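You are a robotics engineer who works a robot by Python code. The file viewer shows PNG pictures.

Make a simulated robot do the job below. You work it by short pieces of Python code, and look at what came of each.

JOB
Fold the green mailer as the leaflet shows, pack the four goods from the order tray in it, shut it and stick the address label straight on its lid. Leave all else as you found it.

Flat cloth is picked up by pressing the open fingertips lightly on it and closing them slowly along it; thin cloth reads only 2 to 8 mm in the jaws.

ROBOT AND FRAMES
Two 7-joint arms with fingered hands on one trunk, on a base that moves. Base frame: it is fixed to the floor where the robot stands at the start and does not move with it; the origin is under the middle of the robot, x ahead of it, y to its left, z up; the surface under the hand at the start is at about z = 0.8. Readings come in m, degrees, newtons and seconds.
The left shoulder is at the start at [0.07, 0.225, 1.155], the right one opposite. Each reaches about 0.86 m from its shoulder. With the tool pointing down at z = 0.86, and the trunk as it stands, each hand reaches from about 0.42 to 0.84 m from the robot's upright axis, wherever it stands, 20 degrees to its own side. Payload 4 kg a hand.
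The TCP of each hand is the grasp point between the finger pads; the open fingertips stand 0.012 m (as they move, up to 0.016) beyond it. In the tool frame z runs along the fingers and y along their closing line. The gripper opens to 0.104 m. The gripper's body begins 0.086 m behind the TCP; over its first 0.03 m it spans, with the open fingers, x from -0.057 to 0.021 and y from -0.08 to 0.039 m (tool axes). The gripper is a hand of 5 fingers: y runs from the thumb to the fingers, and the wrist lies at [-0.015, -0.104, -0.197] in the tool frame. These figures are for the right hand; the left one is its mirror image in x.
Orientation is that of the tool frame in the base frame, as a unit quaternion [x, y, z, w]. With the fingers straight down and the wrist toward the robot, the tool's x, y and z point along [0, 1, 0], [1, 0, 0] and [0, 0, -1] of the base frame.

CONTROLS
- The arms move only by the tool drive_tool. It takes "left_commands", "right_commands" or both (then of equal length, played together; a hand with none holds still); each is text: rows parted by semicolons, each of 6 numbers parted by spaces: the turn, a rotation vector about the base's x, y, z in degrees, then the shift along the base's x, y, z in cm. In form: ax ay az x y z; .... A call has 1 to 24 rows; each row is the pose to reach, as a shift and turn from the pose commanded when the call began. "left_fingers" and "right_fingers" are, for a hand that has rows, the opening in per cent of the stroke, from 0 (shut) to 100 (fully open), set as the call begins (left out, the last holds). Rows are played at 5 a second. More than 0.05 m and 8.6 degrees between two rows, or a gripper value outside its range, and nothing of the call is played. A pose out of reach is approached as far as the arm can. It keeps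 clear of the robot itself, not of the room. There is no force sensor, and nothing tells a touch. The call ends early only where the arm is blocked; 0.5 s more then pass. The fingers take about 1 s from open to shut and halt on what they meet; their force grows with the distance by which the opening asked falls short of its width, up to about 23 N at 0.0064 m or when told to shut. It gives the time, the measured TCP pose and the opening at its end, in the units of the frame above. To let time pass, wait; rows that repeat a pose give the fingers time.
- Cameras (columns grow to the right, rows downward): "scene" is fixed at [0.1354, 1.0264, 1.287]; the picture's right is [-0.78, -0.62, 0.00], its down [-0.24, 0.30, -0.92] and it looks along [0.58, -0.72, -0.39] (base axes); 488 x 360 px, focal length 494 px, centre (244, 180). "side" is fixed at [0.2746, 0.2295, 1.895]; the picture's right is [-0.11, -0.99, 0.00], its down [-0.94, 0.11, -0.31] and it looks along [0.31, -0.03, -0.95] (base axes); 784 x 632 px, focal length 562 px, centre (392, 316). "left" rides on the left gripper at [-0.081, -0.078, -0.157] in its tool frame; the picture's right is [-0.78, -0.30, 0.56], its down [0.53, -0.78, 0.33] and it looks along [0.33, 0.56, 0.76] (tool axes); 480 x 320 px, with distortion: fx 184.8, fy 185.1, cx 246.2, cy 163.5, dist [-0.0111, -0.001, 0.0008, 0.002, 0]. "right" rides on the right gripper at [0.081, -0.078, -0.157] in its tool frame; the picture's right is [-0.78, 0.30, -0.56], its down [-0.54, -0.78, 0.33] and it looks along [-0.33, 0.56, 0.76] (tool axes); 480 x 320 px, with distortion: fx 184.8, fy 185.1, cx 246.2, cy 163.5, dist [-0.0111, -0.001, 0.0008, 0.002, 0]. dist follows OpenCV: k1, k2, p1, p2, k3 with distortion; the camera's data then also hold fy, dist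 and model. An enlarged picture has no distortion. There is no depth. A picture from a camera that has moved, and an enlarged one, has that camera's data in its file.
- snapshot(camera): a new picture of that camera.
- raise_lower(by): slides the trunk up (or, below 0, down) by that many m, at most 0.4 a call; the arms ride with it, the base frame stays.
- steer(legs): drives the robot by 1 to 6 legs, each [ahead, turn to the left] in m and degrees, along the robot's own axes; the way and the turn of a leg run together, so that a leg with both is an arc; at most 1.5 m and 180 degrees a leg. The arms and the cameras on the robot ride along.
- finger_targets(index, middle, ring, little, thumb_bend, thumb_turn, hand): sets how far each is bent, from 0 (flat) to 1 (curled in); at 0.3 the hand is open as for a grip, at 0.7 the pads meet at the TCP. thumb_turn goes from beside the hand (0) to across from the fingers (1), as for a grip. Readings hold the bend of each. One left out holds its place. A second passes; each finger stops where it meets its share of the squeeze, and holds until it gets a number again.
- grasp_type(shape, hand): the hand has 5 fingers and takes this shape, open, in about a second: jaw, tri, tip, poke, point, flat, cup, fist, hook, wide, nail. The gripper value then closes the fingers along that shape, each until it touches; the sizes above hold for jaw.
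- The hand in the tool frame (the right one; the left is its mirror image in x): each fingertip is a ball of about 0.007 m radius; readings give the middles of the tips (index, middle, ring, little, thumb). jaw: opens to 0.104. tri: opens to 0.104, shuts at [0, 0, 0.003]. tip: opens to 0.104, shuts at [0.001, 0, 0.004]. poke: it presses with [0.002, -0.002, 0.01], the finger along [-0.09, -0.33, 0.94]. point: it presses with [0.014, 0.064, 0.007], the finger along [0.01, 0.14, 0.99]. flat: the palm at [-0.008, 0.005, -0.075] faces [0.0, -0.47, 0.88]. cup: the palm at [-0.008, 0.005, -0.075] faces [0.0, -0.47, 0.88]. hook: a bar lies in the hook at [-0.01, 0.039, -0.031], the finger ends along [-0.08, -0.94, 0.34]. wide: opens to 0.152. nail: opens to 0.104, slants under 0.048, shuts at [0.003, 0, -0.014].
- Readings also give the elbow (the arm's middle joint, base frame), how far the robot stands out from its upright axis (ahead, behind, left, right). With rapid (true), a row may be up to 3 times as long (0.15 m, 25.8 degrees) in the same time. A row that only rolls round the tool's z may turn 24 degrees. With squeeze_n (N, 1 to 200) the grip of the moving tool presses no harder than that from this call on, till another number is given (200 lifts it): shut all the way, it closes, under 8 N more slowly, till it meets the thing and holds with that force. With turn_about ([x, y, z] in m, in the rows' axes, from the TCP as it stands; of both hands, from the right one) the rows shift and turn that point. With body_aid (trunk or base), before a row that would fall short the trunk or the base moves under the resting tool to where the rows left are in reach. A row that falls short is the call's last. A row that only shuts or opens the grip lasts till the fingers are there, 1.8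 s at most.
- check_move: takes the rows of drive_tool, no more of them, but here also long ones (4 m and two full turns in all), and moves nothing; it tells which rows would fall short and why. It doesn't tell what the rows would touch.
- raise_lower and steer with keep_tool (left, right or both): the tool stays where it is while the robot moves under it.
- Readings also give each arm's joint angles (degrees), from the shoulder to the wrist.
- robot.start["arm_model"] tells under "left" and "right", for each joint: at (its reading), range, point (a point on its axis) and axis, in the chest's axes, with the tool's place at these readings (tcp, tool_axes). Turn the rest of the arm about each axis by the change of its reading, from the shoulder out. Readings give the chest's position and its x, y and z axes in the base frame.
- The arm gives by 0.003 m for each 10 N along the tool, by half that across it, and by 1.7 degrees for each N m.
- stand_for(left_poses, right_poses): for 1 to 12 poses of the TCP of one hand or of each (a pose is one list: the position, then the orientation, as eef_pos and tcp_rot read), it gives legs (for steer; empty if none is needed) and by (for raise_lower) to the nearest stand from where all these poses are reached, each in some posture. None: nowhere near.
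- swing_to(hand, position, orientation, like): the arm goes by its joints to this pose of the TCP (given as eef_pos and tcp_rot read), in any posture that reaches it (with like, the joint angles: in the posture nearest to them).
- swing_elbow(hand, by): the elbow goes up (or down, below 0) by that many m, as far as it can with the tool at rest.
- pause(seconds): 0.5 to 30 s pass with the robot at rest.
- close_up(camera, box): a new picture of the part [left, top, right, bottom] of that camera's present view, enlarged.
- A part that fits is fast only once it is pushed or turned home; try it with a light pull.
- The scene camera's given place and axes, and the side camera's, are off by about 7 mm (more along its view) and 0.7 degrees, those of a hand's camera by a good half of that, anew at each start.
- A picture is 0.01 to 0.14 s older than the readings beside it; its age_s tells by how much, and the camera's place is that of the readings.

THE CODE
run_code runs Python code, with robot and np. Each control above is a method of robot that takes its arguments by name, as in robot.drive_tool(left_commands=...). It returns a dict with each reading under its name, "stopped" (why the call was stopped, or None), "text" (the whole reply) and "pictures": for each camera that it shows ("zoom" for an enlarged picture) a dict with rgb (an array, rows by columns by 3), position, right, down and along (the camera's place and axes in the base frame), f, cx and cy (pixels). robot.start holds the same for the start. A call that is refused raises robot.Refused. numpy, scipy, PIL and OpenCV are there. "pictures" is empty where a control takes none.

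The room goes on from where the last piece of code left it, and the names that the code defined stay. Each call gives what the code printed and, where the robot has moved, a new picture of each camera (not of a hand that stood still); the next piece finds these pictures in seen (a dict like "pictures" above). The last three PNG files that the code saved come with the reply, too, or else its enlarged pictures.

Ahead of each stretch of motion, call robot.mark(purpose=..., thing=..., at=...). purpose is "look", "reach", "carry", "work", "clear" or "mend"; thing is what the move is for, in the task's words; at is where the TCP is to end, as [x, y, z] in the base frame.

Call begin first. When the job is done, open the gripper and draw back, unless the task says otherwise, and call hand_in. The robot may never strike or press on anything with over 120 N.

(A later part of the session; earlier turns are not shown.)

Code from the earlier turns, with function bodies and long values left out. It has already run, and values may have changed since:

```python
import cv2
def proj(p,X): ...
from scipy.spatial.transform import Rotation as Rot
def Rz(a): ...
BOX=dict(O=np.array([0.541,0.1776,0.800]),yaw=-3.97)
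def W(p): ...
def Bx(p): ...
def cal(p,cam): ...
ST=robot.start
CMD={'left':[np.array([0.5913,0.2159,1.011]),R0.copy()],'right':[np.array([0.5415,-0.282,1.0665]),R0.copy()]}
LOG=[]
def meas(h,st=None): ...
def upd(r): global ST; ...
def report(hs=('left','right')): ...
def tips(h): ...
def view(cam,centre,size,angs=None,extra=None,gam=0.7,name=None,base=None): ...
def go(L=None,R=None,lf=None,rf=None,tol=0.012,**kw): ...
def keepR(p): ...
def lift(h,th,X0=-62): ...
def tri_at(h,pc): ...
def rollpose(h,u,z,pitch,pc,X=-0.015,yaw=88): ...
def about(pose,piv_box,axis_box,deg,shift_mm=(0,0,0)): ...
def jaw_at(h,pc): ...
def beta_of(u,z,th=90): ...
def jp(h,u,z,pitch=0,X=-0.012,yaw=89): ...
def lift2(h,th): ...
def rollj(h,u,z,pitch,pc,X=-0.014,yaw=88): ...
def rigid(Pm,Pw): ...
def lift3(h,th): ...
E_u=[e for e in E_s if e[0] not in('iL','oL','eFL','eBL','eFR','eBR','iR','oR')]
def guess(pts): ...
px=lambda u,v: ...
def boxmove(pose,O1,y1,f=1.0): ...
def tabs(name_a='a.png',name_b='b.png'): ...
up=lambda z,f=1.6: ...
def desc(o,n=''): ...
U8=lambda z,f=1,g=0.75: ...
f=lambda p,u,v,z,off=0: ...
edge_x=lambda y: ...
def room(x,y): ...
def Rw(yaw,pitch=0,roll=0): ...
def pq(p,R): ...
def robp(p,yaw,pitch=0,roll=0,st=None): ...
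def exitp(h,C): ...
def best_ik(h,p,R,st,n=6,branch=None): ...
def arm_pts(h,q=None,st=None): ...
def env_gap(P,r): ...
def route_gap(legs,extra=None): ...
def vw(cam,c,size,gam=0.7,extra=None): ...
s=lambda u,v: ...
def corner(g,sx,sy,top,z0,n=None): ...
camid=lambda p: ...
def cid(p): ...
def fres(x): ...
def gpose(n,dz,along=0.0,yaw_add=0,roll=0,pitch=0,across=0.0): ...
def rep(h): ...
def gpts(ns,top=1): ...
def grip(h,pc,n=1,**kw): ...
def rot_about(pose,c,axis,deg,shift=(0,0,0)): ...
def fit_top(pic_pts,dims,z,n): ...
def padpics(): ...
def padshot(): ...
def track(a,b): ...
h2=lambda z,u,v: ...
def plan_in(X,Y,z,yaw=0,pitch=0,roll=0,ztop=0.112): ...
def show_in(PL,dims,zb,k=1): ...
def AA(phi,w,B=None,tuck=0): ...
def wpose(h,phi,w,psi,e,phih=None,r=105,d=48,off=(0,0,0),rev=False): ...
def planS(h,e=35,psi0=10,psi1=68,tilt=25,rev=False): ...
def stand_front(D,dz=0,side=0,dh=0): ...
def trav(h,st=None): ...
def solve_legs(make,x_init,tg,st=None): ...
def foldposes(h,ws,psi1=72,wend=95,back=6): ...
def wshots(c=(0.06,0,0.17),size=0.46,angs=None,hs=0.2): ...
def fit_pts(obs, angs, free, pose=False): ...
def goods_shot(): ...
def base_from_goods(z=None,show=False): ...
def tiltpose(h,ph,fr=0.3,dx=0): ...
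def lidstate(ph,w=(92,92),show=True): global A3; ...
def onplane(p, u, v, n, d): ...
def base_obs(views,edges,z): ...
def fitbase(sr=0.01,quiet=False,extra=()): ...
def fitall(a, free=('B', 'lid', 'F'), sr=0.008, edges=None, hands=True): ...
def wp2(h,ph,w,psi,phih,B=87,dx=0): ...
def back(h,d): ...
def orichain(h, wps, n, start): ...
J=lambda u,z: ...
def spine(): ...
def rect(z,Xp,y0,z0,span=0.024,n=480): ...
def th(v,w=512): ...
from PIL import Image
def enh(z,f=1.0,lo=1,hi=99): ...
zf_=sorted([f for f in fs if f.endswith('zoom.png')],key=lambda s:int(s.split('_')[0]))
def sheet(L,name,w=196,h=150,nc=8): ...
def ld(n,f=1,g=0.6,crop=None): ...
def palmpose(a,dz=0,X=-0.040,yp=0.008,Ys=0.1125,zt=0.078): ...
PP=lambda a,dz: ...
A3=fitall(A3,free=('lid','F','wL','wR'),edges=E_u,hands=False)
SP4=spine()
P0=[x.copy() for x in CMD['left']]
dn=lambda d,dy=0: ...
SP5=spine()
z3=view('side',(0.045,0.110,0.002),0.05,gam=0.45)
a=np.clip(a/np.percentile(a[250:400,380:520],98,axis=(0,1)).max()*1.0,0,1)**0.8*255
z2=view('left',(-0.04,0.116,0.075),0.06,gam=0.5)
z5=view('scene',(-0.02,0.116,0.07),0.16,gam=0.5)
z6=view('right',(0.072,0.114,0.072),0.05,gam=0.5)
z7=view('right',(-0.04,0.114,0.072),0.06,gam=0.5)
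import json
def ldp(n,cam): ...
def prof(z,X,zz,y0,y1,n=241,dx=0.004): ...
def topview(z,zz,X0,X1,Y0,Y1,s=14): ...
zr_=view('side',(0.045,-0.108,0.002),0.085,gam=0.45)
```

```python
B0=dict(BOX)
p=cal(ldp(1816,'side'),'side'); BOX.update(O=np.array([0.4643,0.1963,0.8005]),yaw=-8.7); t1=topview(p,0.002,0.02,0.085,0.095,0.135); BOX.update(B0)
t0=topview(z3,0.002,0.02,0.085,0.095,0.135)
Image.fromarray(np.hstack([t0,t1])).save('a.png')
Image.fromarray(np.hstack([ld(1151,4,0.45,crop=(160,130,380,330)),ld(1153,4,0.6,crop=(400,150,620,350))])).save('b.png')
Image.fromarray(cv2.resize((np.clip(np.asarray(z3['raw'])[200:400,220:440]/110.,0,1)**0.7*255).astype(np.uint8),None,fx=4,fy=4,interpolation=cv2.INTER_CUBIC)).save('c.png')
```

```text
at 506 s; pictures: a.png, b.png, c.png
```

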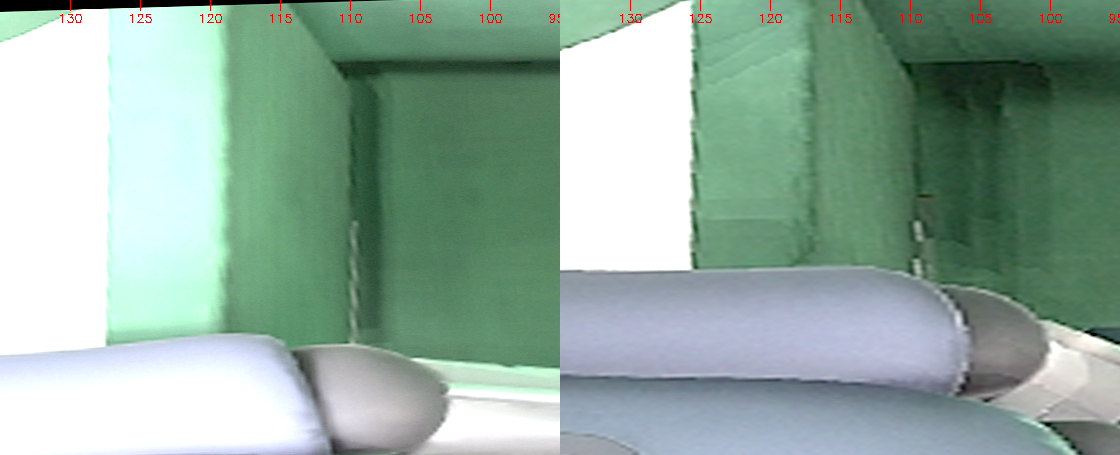

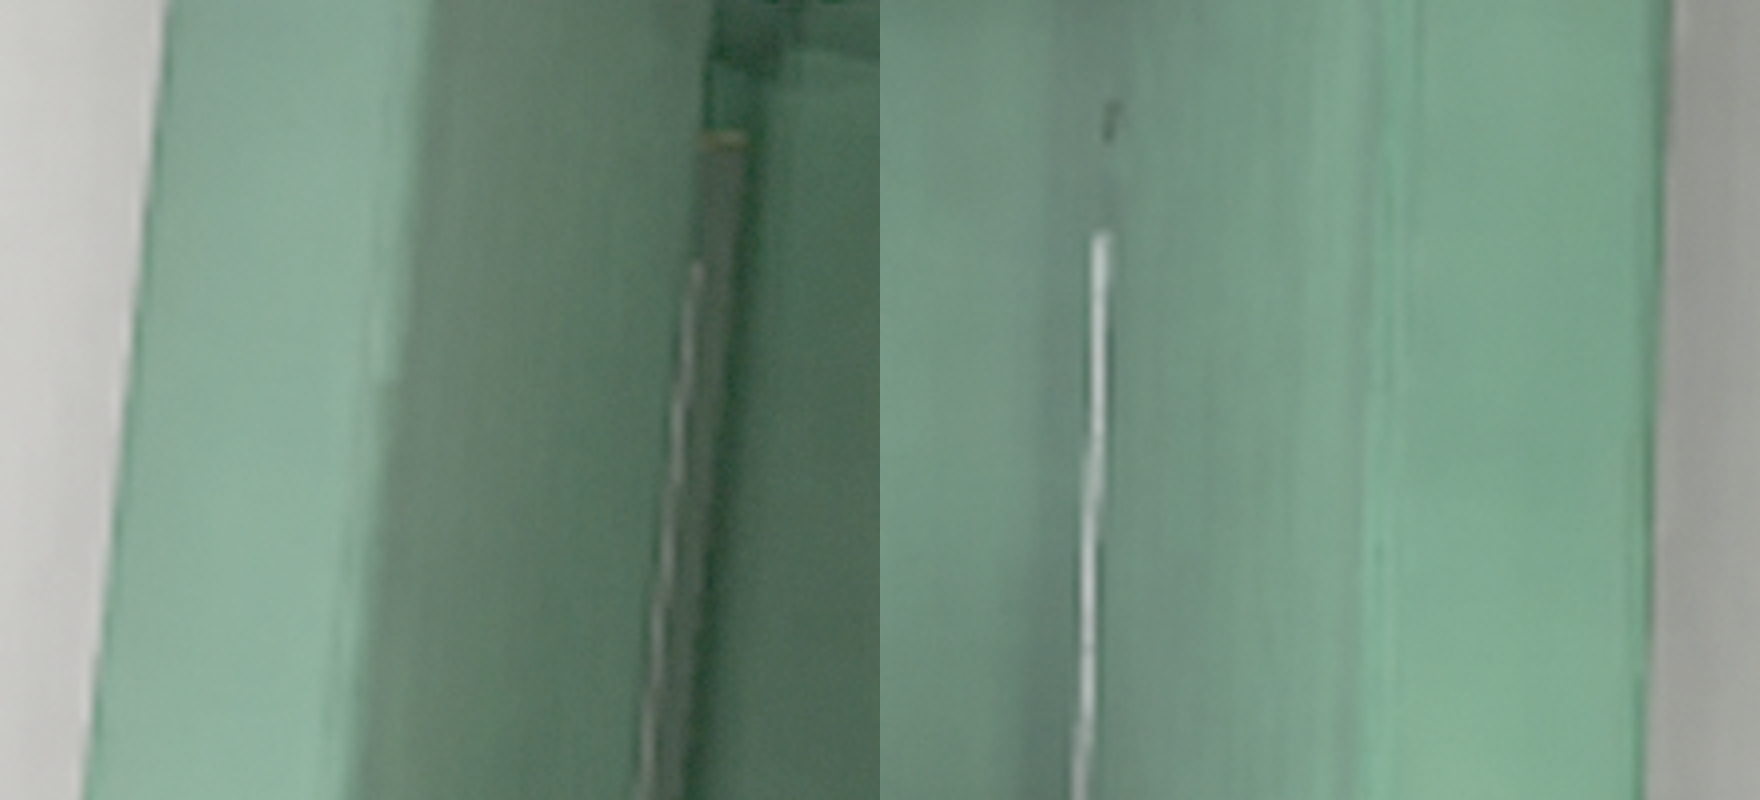

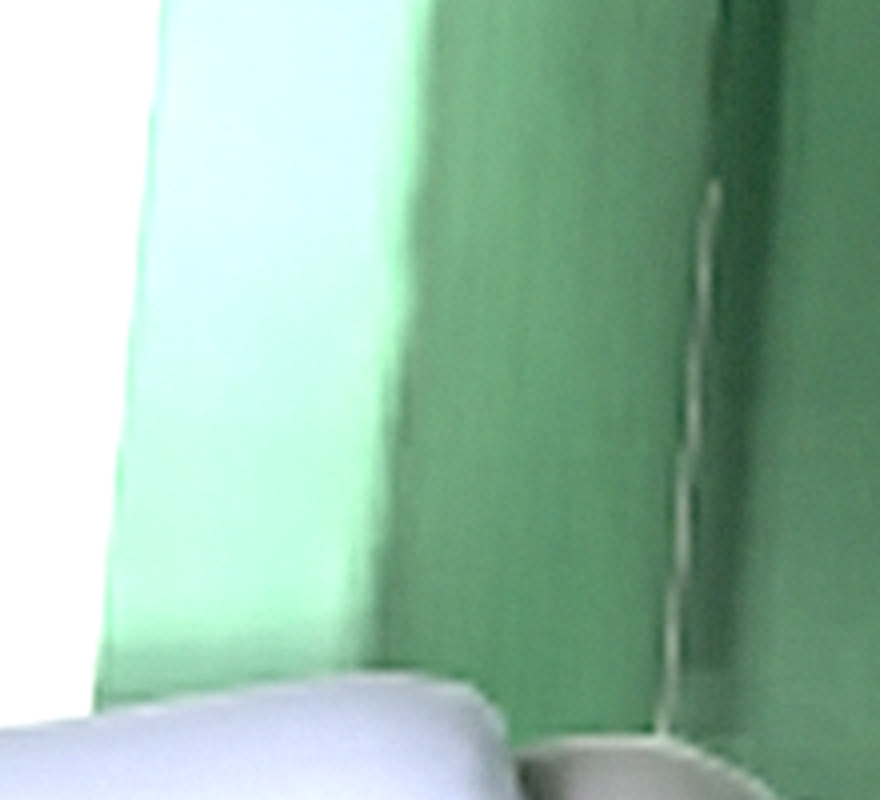

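```python
P1=[x.copy() for x in CMD['left']]
piv=(-0.03,0.116,0.060)
for s in (1,-1):
    q=about(P1,piv,(1,0,0),3*s); print(s,(Bx(q[0])*1e3).round(1))
Lr=[about(P1,piv,(1,0,0),d) for d in (1.5,3.0)]
assert Bx(Lr[-1][0])[1]>Bx(P1[0])[1]
go(L=Lr,tol=0.035); report(['left']); print(tips('left'),ST['left_bend'])
SP6=spine(); z3b=view('side',(0.045,0.108,0.002),0.085,gam=0.45)
Image.fromarray(np.hstack([t0,topview(z3b,0.002,0.02,0.085,0.095,0.135)])).save('b.png');Image.fromarray(np.hstack([rect(s,-0.074,0.115,0.072) for s in (SP5,SP6)])).save('c.png')
```

```text
1 [-35.   89.3 -18.3]
-1 [-35.   81.3 -15.1]
left tcp(box) [-34.2  85.   -0.7] err mm [ 0.1 -4.4 17.6] deg [-0.7 -1.2 -0.2] w 0.0865 q [ 42  31 -50  79 102 -58 -69] el [0.25 0.66 0.95]
t 507.0 chest z 1.1613
[[ -42.3  102.8   37.4]
 [ -21.4   16.4   37.4]
 [ -10.   103.    32.6]
 [   7.8  102.2   33.6]
 [-137.6  139.5   30.5]] [0.89, 0.18, 0.84, 0.8, 0.35, 0.18]
at 507 s; pictures: scene, side, b.png, c.png
```

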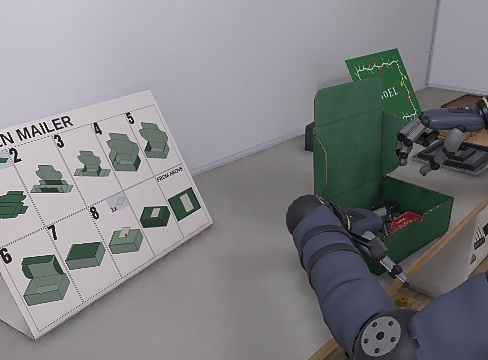

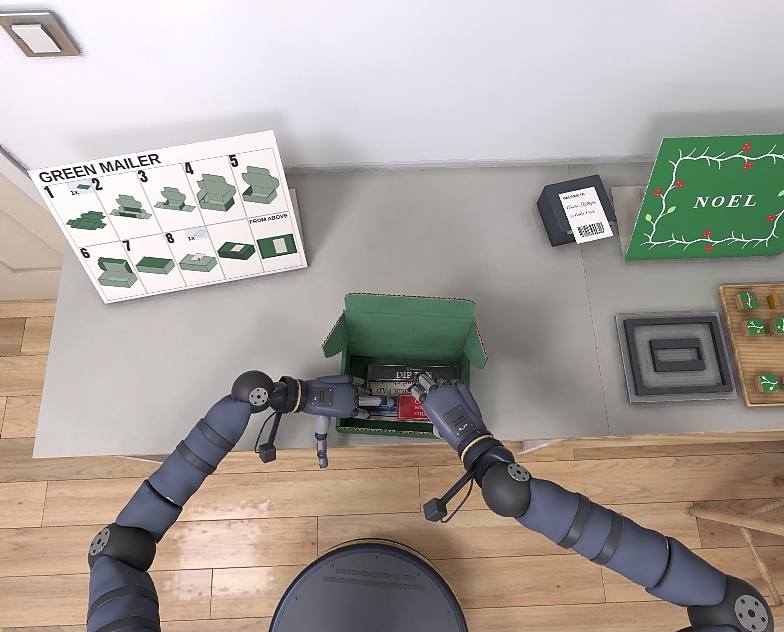

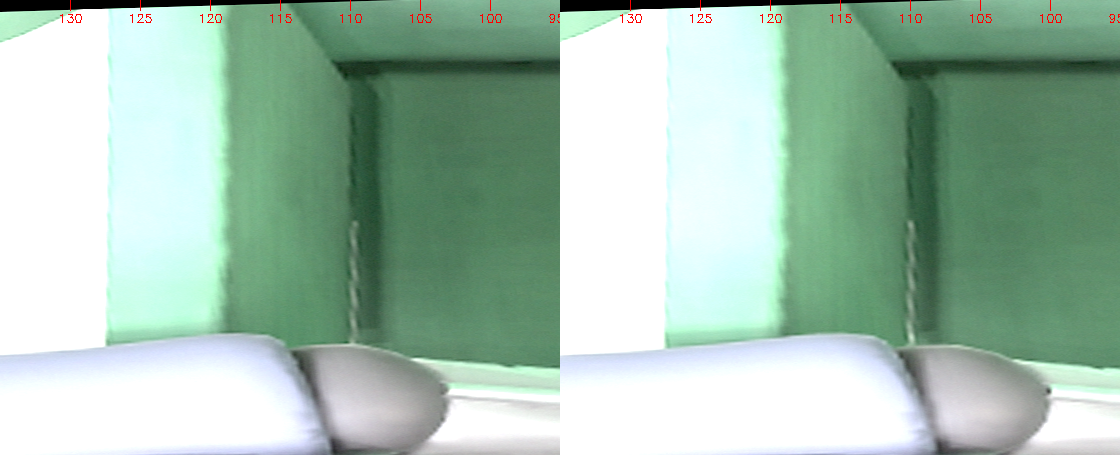

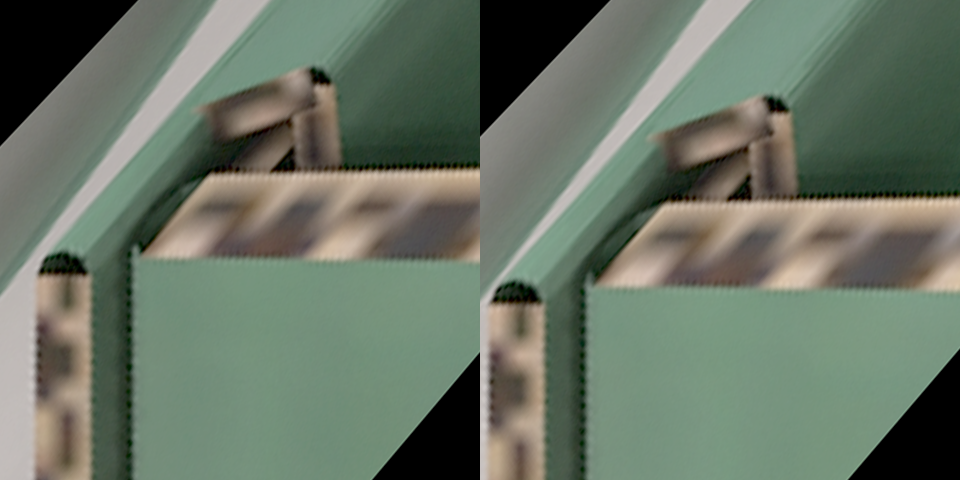

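```python
P2=[x.copy() for x in CMD['left']]
Lr=[about(P2,piv,(1,0,0),d) for d in (-3,-6,-9)]
go(L=Lr,tol=0.035); report(['left']); print(tips('left'),ST['left_bend'])
SP7=spine(); z3c=view('side',(0.045,0.108,0.002),0.085,gam=0.45)
Image.fromarray(np.hstack([topview(z,0.002,0.02,0.085,0.095,0.135) for z in (z3b,z3c)])).save('b.png');Image.fromarray(np.hstack([rect(s,-0.074,0.115,0.072) for s in (SP6,SP7)])).save('c.png')
```

```text
left tcp(box) [-34.8  75.1   2.9] err mm [-0.1 -2.3 16. ] deg [ 0.7 -1.8 -0.1] w 0.086 q [ 38  29 -46  76 108 -58 -77] el [0.23 0.65 0.94]
t 508.0 chest z 1.1613
[[ -43.3  100.9   40.7]
 [ -21.7    7.    52.4]
 [ -11.   102.8   36.2]
 [   7.2   96.6   34.8]
 [-138.2  133.4   26.2]] [0.92, 0.15, 0.87, 0.8, 0.35, 0.18]
at 508 s; pictures: scene, left, side, b.png, c.png
```

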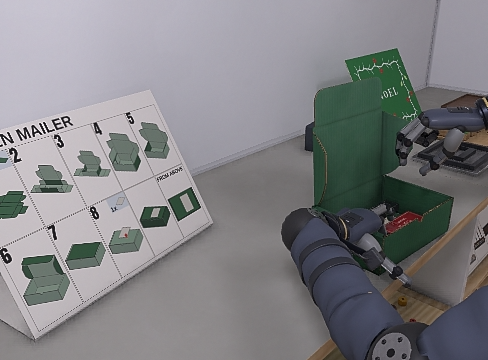

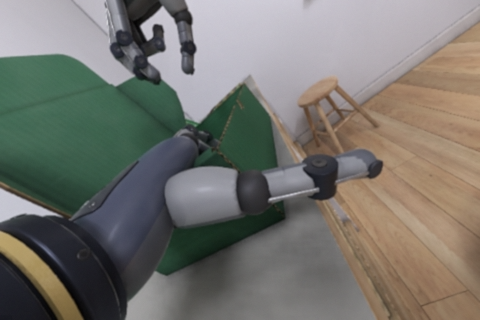

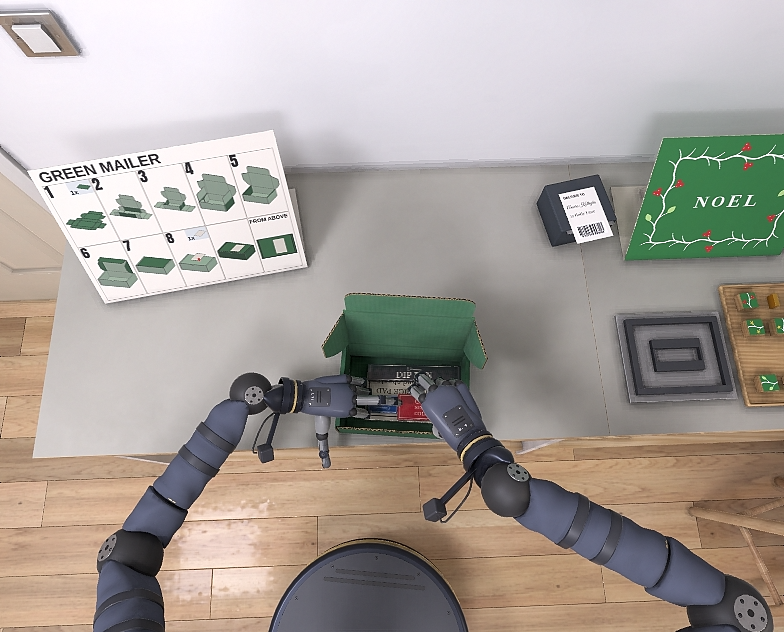

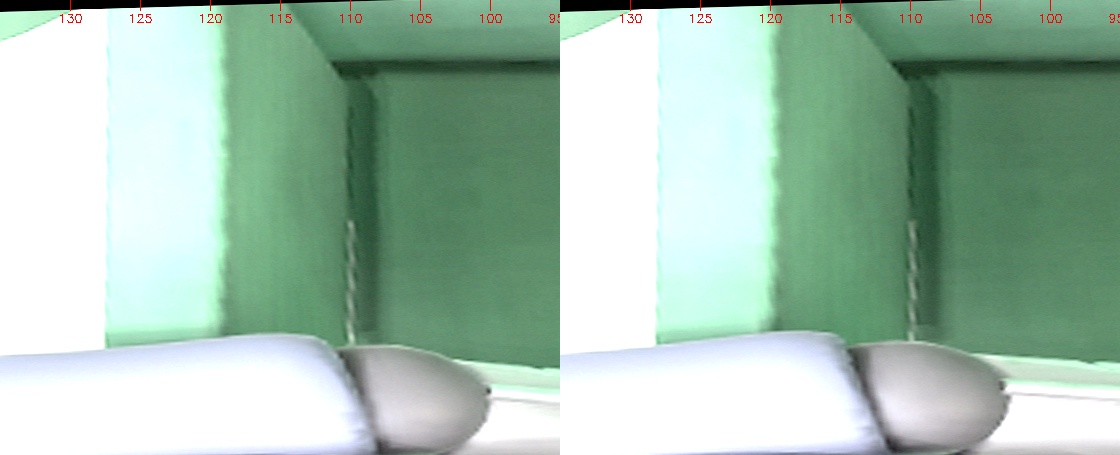

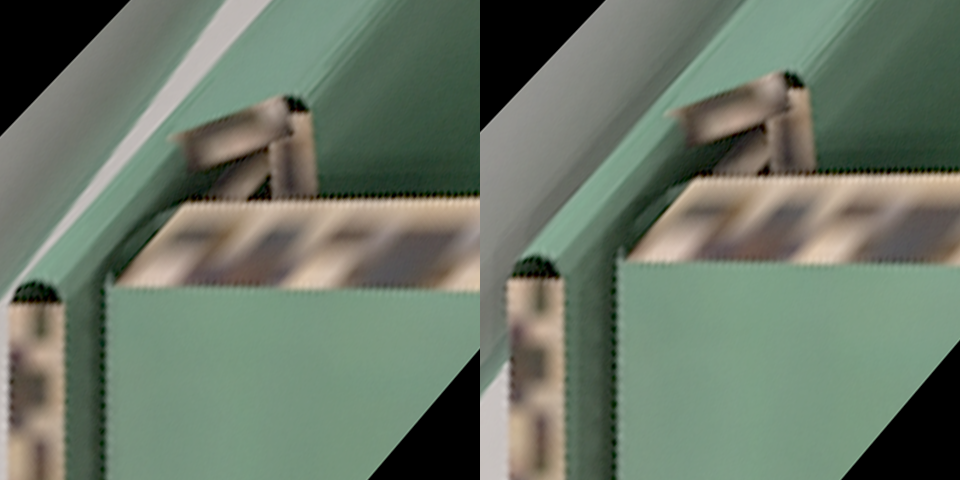

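```python
def gprof(z,X,zz,y0,y1,dx=0.003):
    ys,v=prof(z,X,zz,y0,y1,n=int(abs(y1-y0)*1e4)+1,dx=dx);return ys,v
def edge_at(z,X,zz,y0,y1,ch=1,sg=None,dx=0.003):
    ys,v=gprof(z,X,zz,y0,y1,dx);g=np.gradient(cv2.GaussianBlur(v[:,ch][:,None].astype(np.float32),(0,0),2)[:,0]);k=np.argmax(np.abs(g) if sg is None else sg*g);return round(ys[k],2)
def peak_at(z,X,zz,y0,y1,ch=0,dx=0.003):
    ys,v=gprof(z,X,zz,y0,y1,dx);return round(ys[np.argmax(cv2.GaussianBlur(v[:,ch][:,None].astype(np.float32),(0,0),1.5)[:,0])],2)
zn=view('side',(0.0,0.0,0.03),0.31,gam=0.5)
def msr(z,tag):
    ro=edge_at(z,0.05,0.002,-0.134,-0.123,0);lo=edge_at(z,0.05,0.002,0.123,0.132,0);tb=peak_at(z,0.049,0.002,0.106,0.113)
    print(tag,'right outer',ro,'left outer',lo,'tab',tb,'| tab-right %.2f  leftouter-right %.2f'%(tb-ro,lo-ro))
msr(zn,'now')
p=cal(ldp(1816,'side'),'side'); BOX.update(O=np.array([0.4643,0.1963,0.8005]),yaw=-8.7); msr(p,'pinched'); t1=np.hstack([topview(p,0.002,0.02,0.085,0.095,0.135),topview(p,0.002,0.02,0.085,-0.135,-0.095)]); BOX.update(B0)
t2=np.hstack([topview(zn,0.002,0.02,0.085,0.095,0.135),topview(zn,0.002,0.02,0.085,-0.135,-0.095)])
Image.fromarray(np.vstack([t1,t2])).save('a.png')
```

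```text
now right outer -128.5 left outer 128.2 tab 109.8 | tab-right 238.30  leftouter-right 256.70
pinched right outer -126.7 left outer 125.7 tab 113.0 | tab-right 239.70  leftouter-right 252.40
at 508 s; pictures: a.png
```

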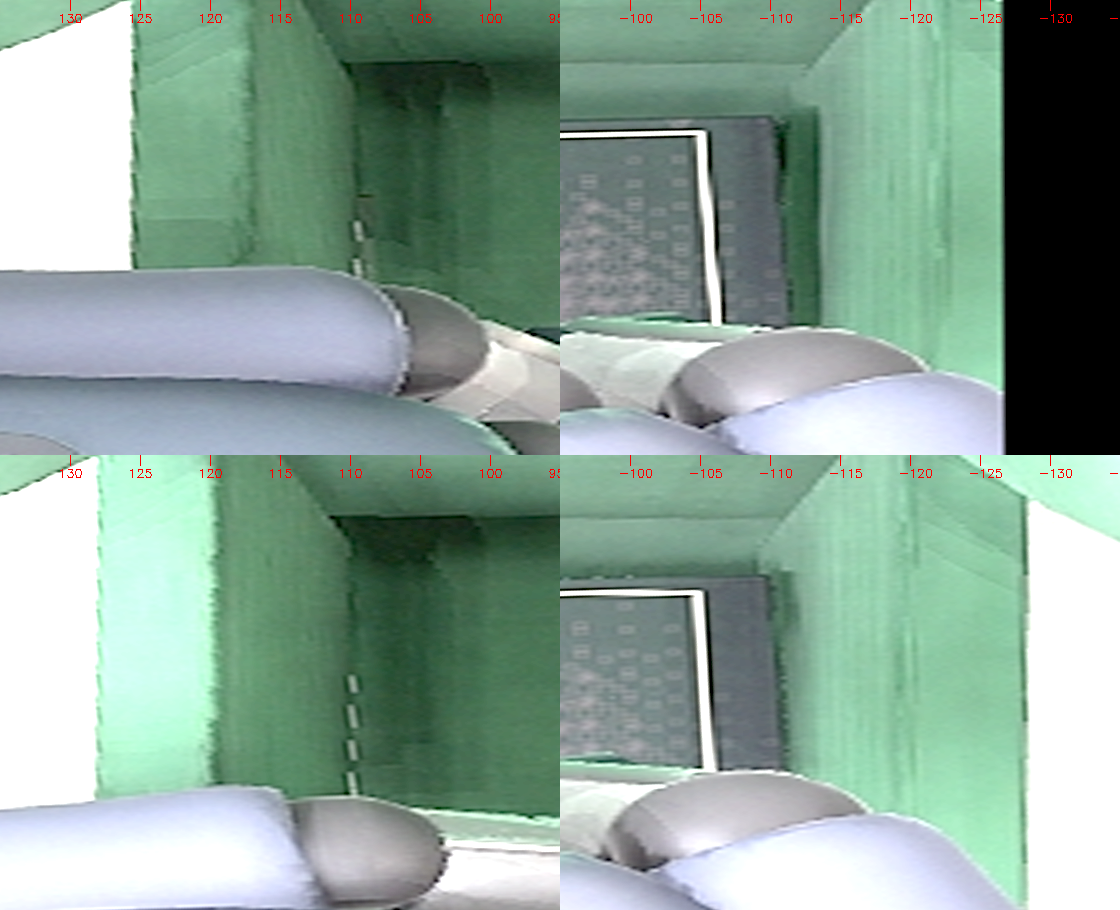

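```python
pm,Rm=meas('left'); cb=np.array([-0.020,0.1135,0.0775]); ct=Rm.T@(W(cb)-pm); print('contact in tool',(ct*1e3).round(1))
Rc0=CMD['left'][1].copy(); print('cmd contact',(Bx(CMD['left'][0]+Rc0@ct)*1e3).round(1))
def CP(da,d,dy,dx=0):
    R=Rot.from_rotvec(np.radians(da)*(Rz(BOX['yaw'])@np.array([1.,0,0]))).as_matrix()@Rc0
    return (W(cb+np.array([dx,dy,-d])/1e3)-R@ct,R)
Lr=[CP(0,11,2.3),CP(1,6.5,1.3),CP(3,5,0.8),CP(5,5,0.8),CP(6,5,0.8)]
go(L=Lr,tol=0.035); report(['left']); print(tips('left'),ST['left_bend'])
SP8=spine(); z3d=view('side',(0.045,0.108,0.002),0.085,gam=0.45); zr_=view('side',(0.045,-0.108,0.002),0.085,gam=0.45)
Image.fromarray(np.hstack([topview(z,0.002,0.02,0.085,0.095,0.135) for z in (z3c,z3d)]+[topview(zr_,0.002,0.02,0.085,-0.135,-0.095)])).save('b.png');Image.fromarray(np.hstack([rect(s,-0.074,0.115,0.072) for s in (SP7,SP8)])).save('c.png')
```

```text
contact in tool [ 18.5   4.7 -83. ]
cmd contact [-18.2 117.1  60.4]
left tcp(box) [-37.1  82.    1.6] err mm [-0.4 -0.5  6.3] deg [-0.  -0.7 -0.1] w 0.085 q [ 40  30 -48  79 104 -58 -71] el [0.24 0.66 0.95]
t 509.5 chest z 1.1614
[[ -45.2  107.8   46.6]
 [ -22.8    4.1   50.1]
 [ -11.7  107.2   40. ]
 [   5.3  100.6   34.6]
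 [-140.2  137.8   31.7]] [0.96, 0.11, 0.89, 0.8, 0.35, 0.18]
at 510 s; pictures: scene, left, side, b.png, c.png
```

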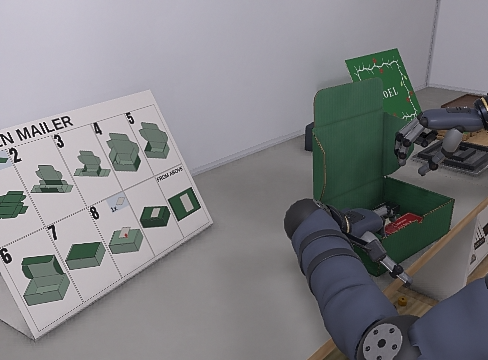

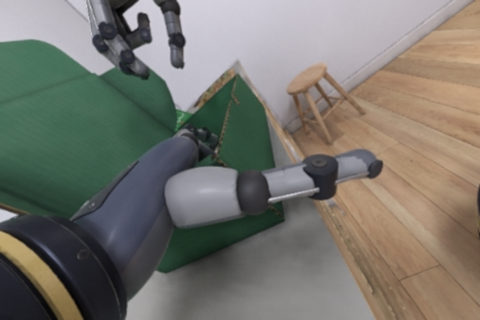

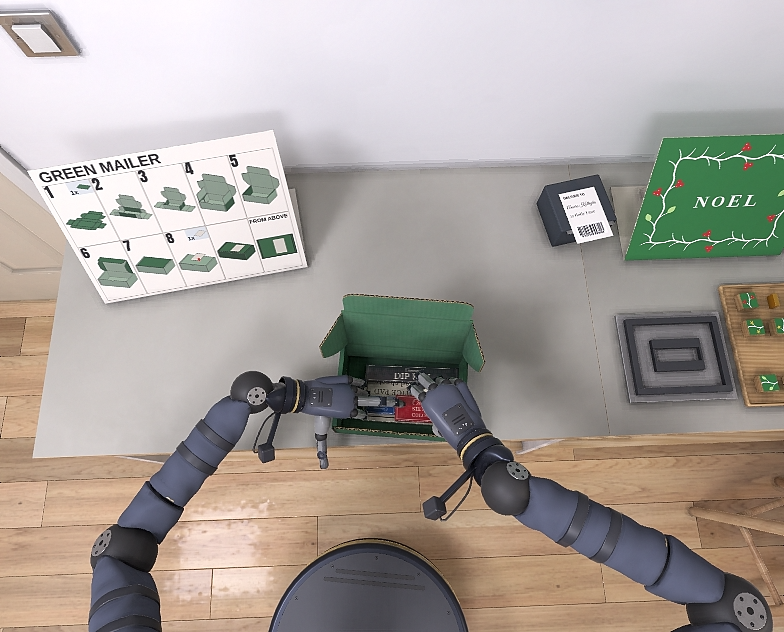

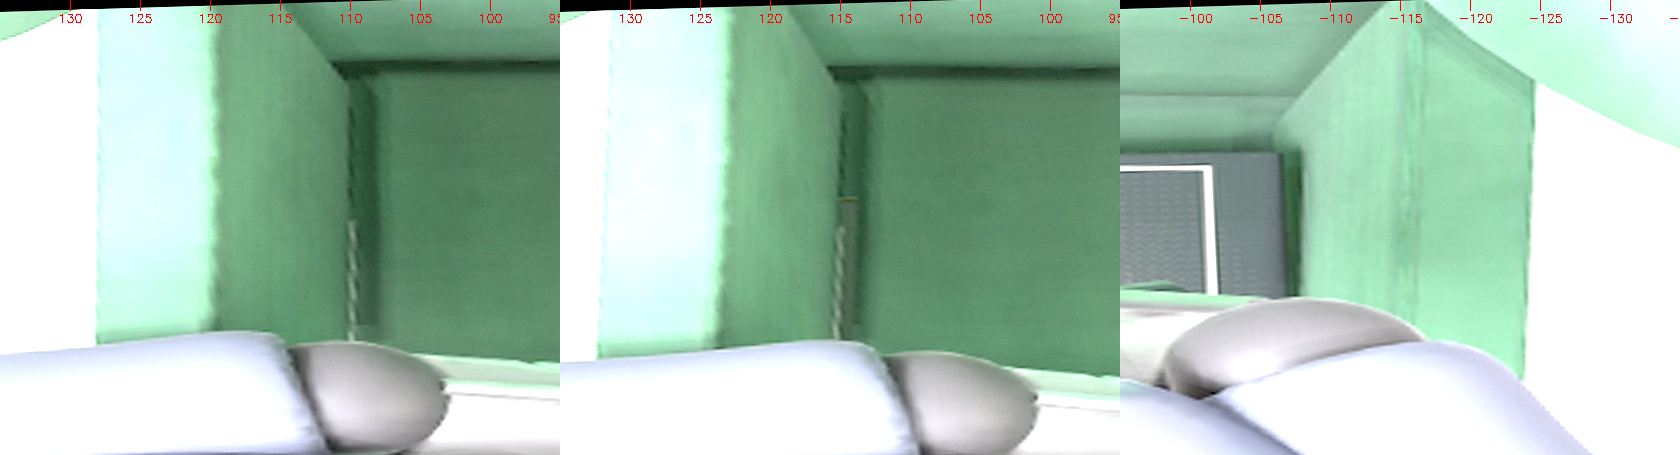

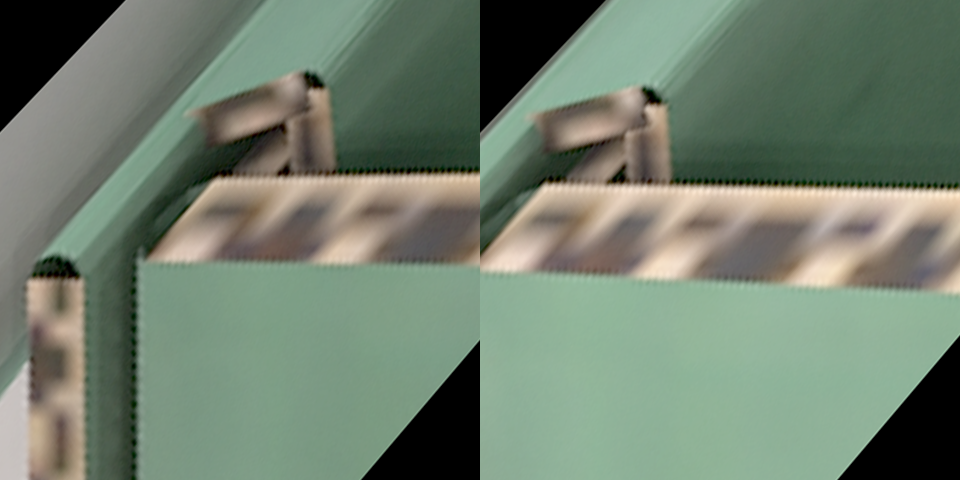

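```python
A3=fitall(A3,free=('lid','F','wL','wR'),edges=E_u,hands=False); SP8=spine()
P3=[x.copy() for x in CMD['left']]
dn=lambda d,dy=0:(P3[0]+Rz(BOX['yaw'])@np.array([0,dy,-d])/1e3,P3[1])
go(L=[dn(4,0.6),dn(8,1.2),dn(12,1.8)],tol=0.035); report(['left']); print(tips('left'),ST['left_bend'])
SP9=spine(); z3e=view('side',(0.045,0.108,0.002),0.085,gam=0.45)
Image.fromarray(np.hstack([topview(z,0.002,0.02,0.085,0.095,0.135) for z in (z3d,z3e)])).save('b.png');Image.fromarray(np.hstack([rect(s,-0.074,0.115,0.072) for s in (SP8,SP9)])).save('c.png')
```

```text
box [0.4584 0.1976 0.8005] -10.83 14 [29, 26, 27, 37, 33] med 0.26 {'lid': -2.3, 'F': 93.7, 'wL': 60.3, 'wR': 69.4} phi 95.3
left tcp(box) [-34.7  74.8  -0.9] err mm [ 0.1 -4.1 15.8] deg [ 0.3 -1.5 -0.1] w 0.0857 q [ 40  30 -48  79 103 -58 -71] el [0.24 0.66 0.95]
t 510.7 chest z 1.1621
[[ -43.7  101.6   51.7]
 [ -19.6   -3.1   47.3]
 [  -9.4  101.9   39.3]
 [   6.9   94.    32.8]
 [-139.2  128.5   28.2]] [1.0, 0.11, 0.9, 0.8, 0.35, 0.18]
at 511 s; pictures: scene, side, b.png, c.png
```

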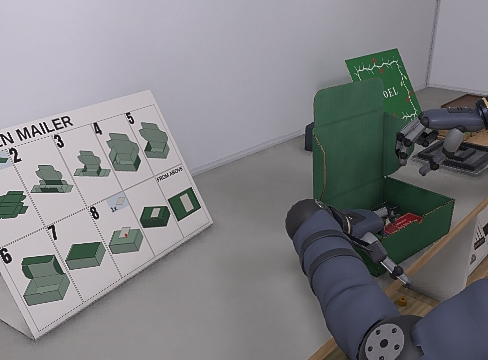

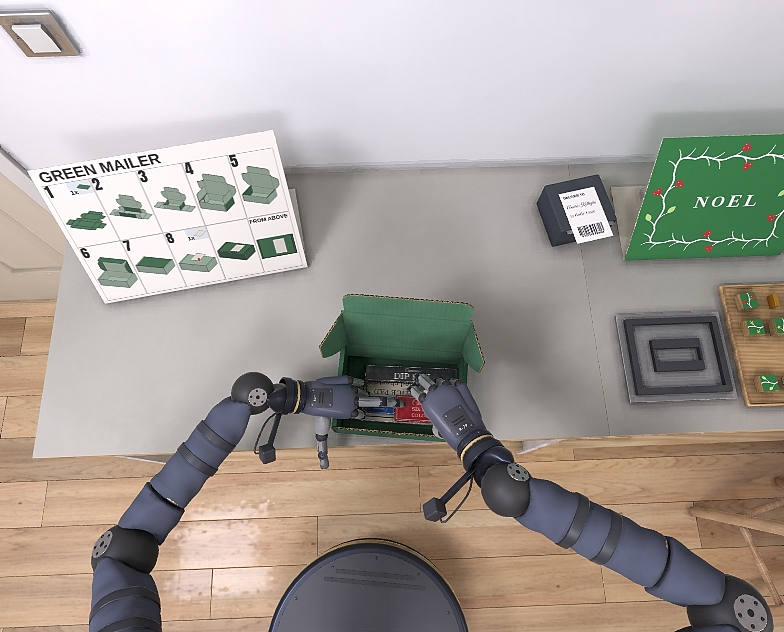

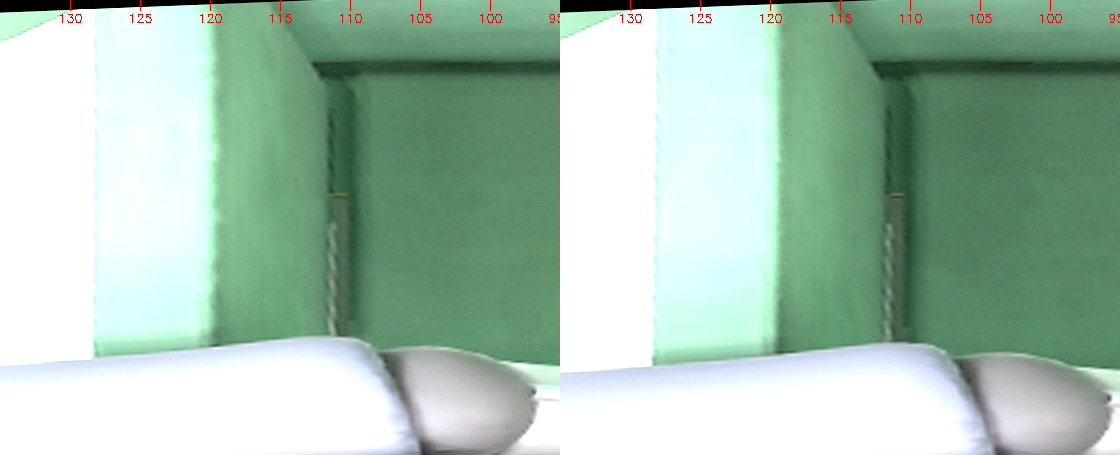

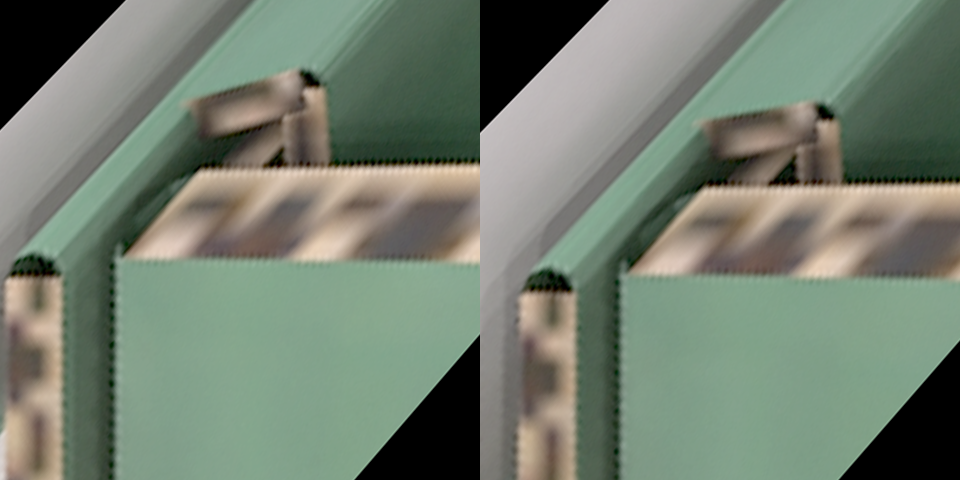

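```python
upd(robot.finger_targets(index=0.88,ring=0.84,little=0.79,hand='left')); report(['left']); print(tips('left'),ST['left_bend'])
SP10=spine()
go(L=[dn(15,2.2),dn(18,2.6)],tol=0.035); report(['left'])
SP11=spine(); z3f=view('side',(0.045,0.108,0.002),0.085,gam=0.45)
Image.fromarray(np.hstack([topview(z,0.002,0.02,0.085,0.095,0.135) for z in (z3e,z3f)])).save('b.png');Image.fromarray(np.hstack([rect(s,-0.074,0.115,0.072) for s in (SP9,SP10,SP11)])).save('c.png')
```

```text
left tcp(box) [-34.3  75.   -0.3] err mm [ 0.5 -4.  16.4] deg [ 0.3 -1.6  0.2] w 0.0847 q [ 40  30 -49  79 103 -57 -71] el [0.24 0.66 0.94]
t 512.0 chest z 1.162
[[ -43.5  102.9   45.2]
 [ -18.    -4.4   45.6]
 [ -12.9  104.4   27.9]
 [   2.8  101.    24.9]
 [-139.2  128.    28.7]] [0.97, 0.1, 0.86, 0.81, 0.35, 0.18]
left tcp(box) [-34.5  74.5  -0.5] err mm [ 0.1 -5.3 22.2] deg [ 0.2 -1.9  0.3] w 0.0853 q [ 40  30 -48  79 103 -57 -71] el [0.24 0.66 0.94]
t 512.6 chest z 1.1629
at 513 s; pictures: scene, side, b.png, c.png
```

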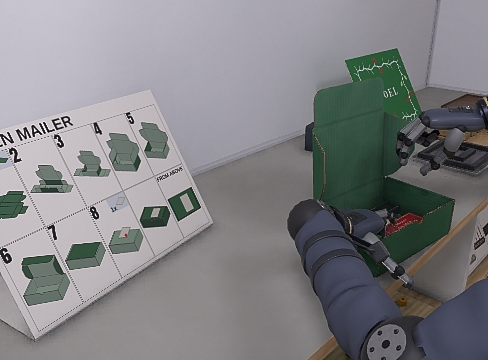

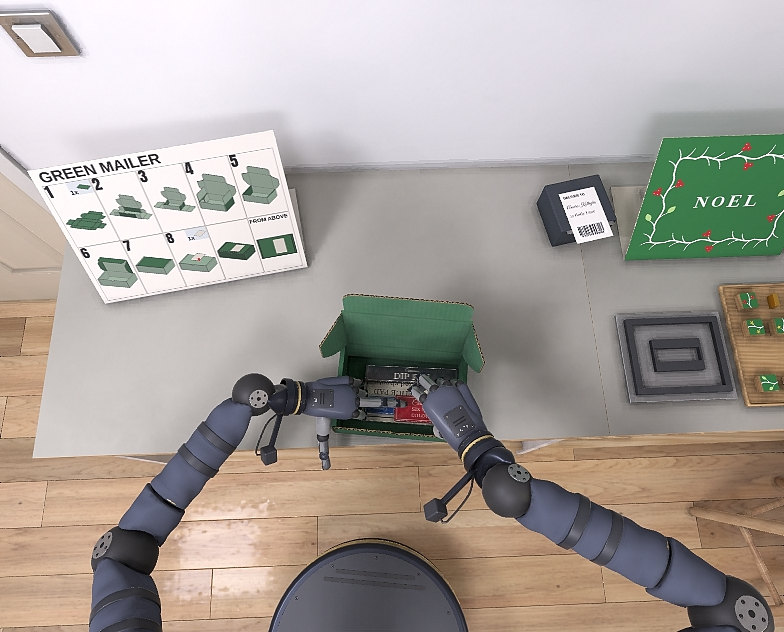

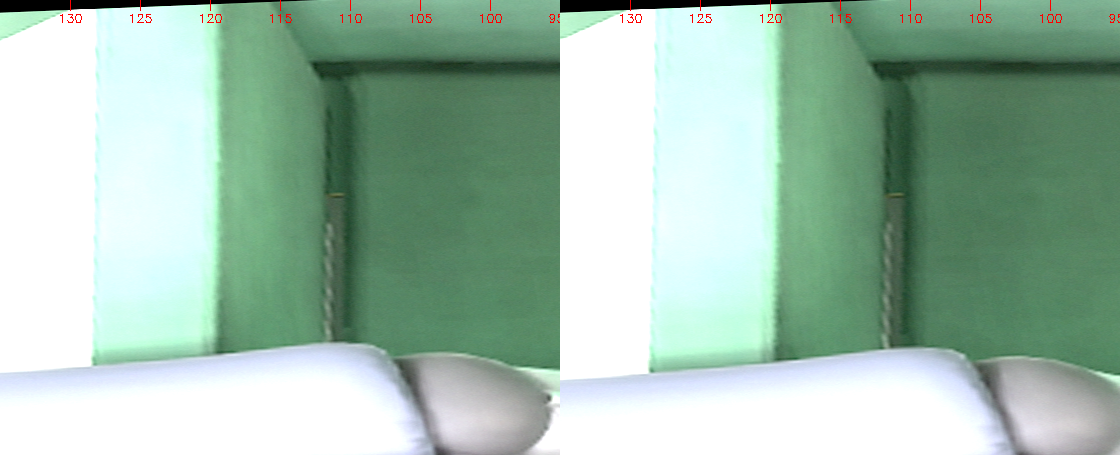

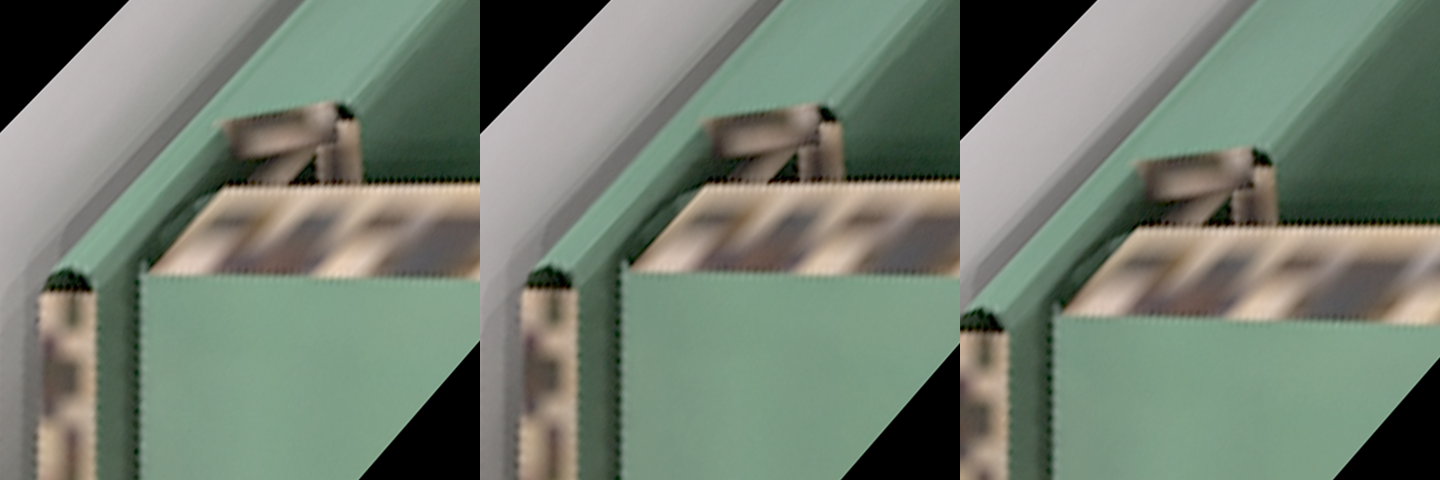

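```python
upd(robot.pause(seconds=3)); SP12=spine()
go(L=[dn(13,2.0),dn(7,1.0),dn(2,0.3),dn(0,0)],tol=0.035); report(['left']); print(tips('left'),ST['left_bend'])
SP13=spine()
Image.fromarray(np.vstack([np.hstack([rect(s,-0.074,0.115,0.072) for s in r]) for r in ((SP11,SP12),(SP8,SP13))])).save('c.png')
```

```text
left tcp(box) [-36.3  77.3   1. ] err mm [-0.6  0.3  5.7] deg [ 0.2 -0.7 -0.2] w 0.0801 q [ 40  30 -48  80 103 -58 -70] el [0.24 0.66 0.95]
t 516.9 chest z 1.1622
[[ -44.   105.7   37.8]
 [ -19.9   -2.1   47. ]
 [ -13.9  104.    23.3]
 [   4.3   99.    21.4]
 [-138.3  124.5   30.3]] [0.93, 0.1, 0.84, 0.79, 0.36, 0.18]
at 517 s; pictures: scene, left, side, c.png
```

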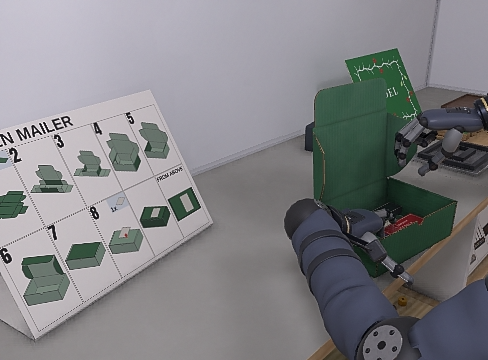

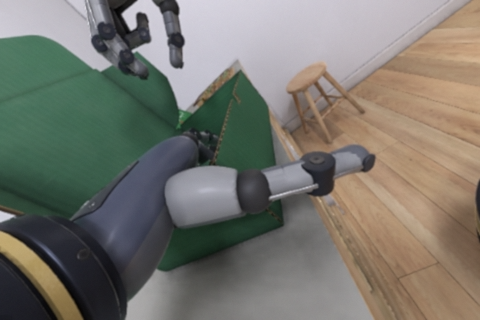

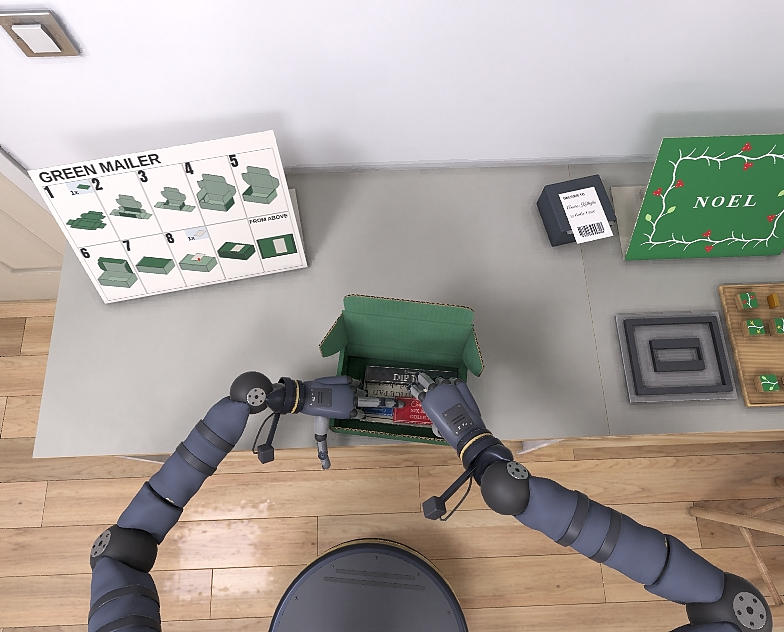

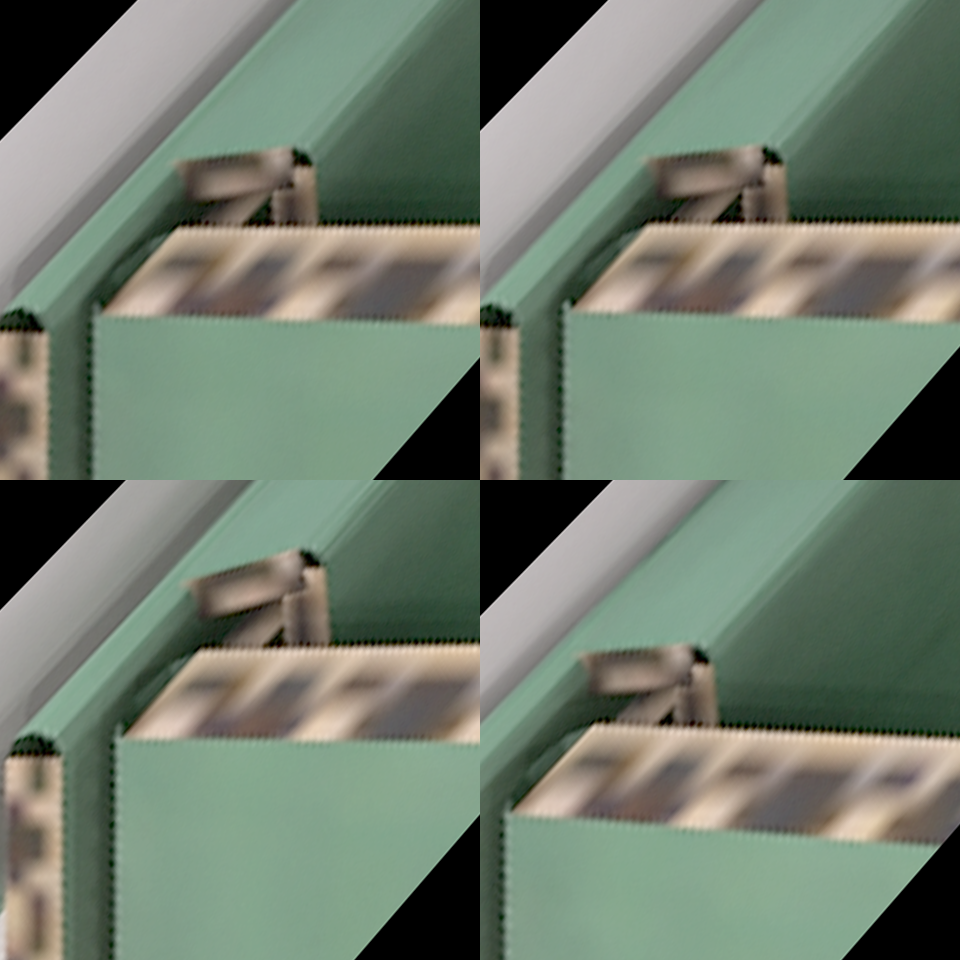

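```python
A3=fitall(A3,free=('lid','F','wL','wR'),edges=E_u,hands=False); SP13=spine()
for nm,c in (('FL',(-0.079,0.119,0)),('FR',(-0.079,-0.119,0))):
    w=W(c); print(nm,w.round(3),'from edge',round((w[0]-(0.361+0.07*(w[1]-0.1)))*1e3))
for e in LOG:
    if 455<e['clock']<481: print(e['clock'],'L',np.round(e['left_eef_pos'],3),e['left_width'],'R',np.round(e['right_eef_pos'],3),e['right_width'])
sheet([f for f in zf_ if 1690<=int(f.split('_')[0])<=1757][-40:],'a.png')
Image.fromarray(rect(SP13,-0.074,0.115,0.072)).save('c.png')
```

```text
box [0.4552 0.2006 0.8005] -12.79 14 [30, 26, 28, 37, 35] med 0.26 {'lid': -2.3, 'F': 93.6, 'wL': 60.2, 'wR': 69.9} phi 95.3
FL [0.404 0.334 0.8  ] from edge 27
FR [0.352 0.102 0.8  ] from edge -9
456.3 L [ 0.124 -0.113  1.029] 0.0406 R [-0.299 -0.108  0.959] 0.0466
459.9 L [ 0.124 -0.113  1.029] 0.0406 R [-0.315 -0.14   1.03 ] 0.0466
463.6 L [0.44  0.455 1.028] 0.0406 R [0.352 0.025 1.028] 0.0466
464.5 L [0.44  0.455 1.028] 0.0939 R [0.352 0.025 1.028] 0.0466
465.4 L [0.44  0.455 1.028] 0.0962 R [0.352 0.025 1.028] 0.0968
468.4 L [0.592 0.349 0.979] 0.029 R [0.534 0.037 0.982] 0.0314
470.4 L [0.592 0.349 0.982] 0.0 R [0.534 0.037 0.982] 0.0001
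472.2 L [0.558 0.343 0.985] 0.0 R [0.51  0.058 0.985] 0.0001
474.0 L [0.543 0.307 0.986] 0.0 R [0.505 0.094 0.988] 0.0001
475.5 L [0.498 0.312 0.973] 0.0 R [0.461 0.101 0.975] 0.0001
477.3 L [0.543 0.326 0.988] 0.0 R [0.494 0.066 0.987] 0.0001
479.5 L [0.542 0.326 0.987] 0.027 R [0.495 0.066 0.986] 0.0267
at 517 s; pictures: a.png, c.png
```

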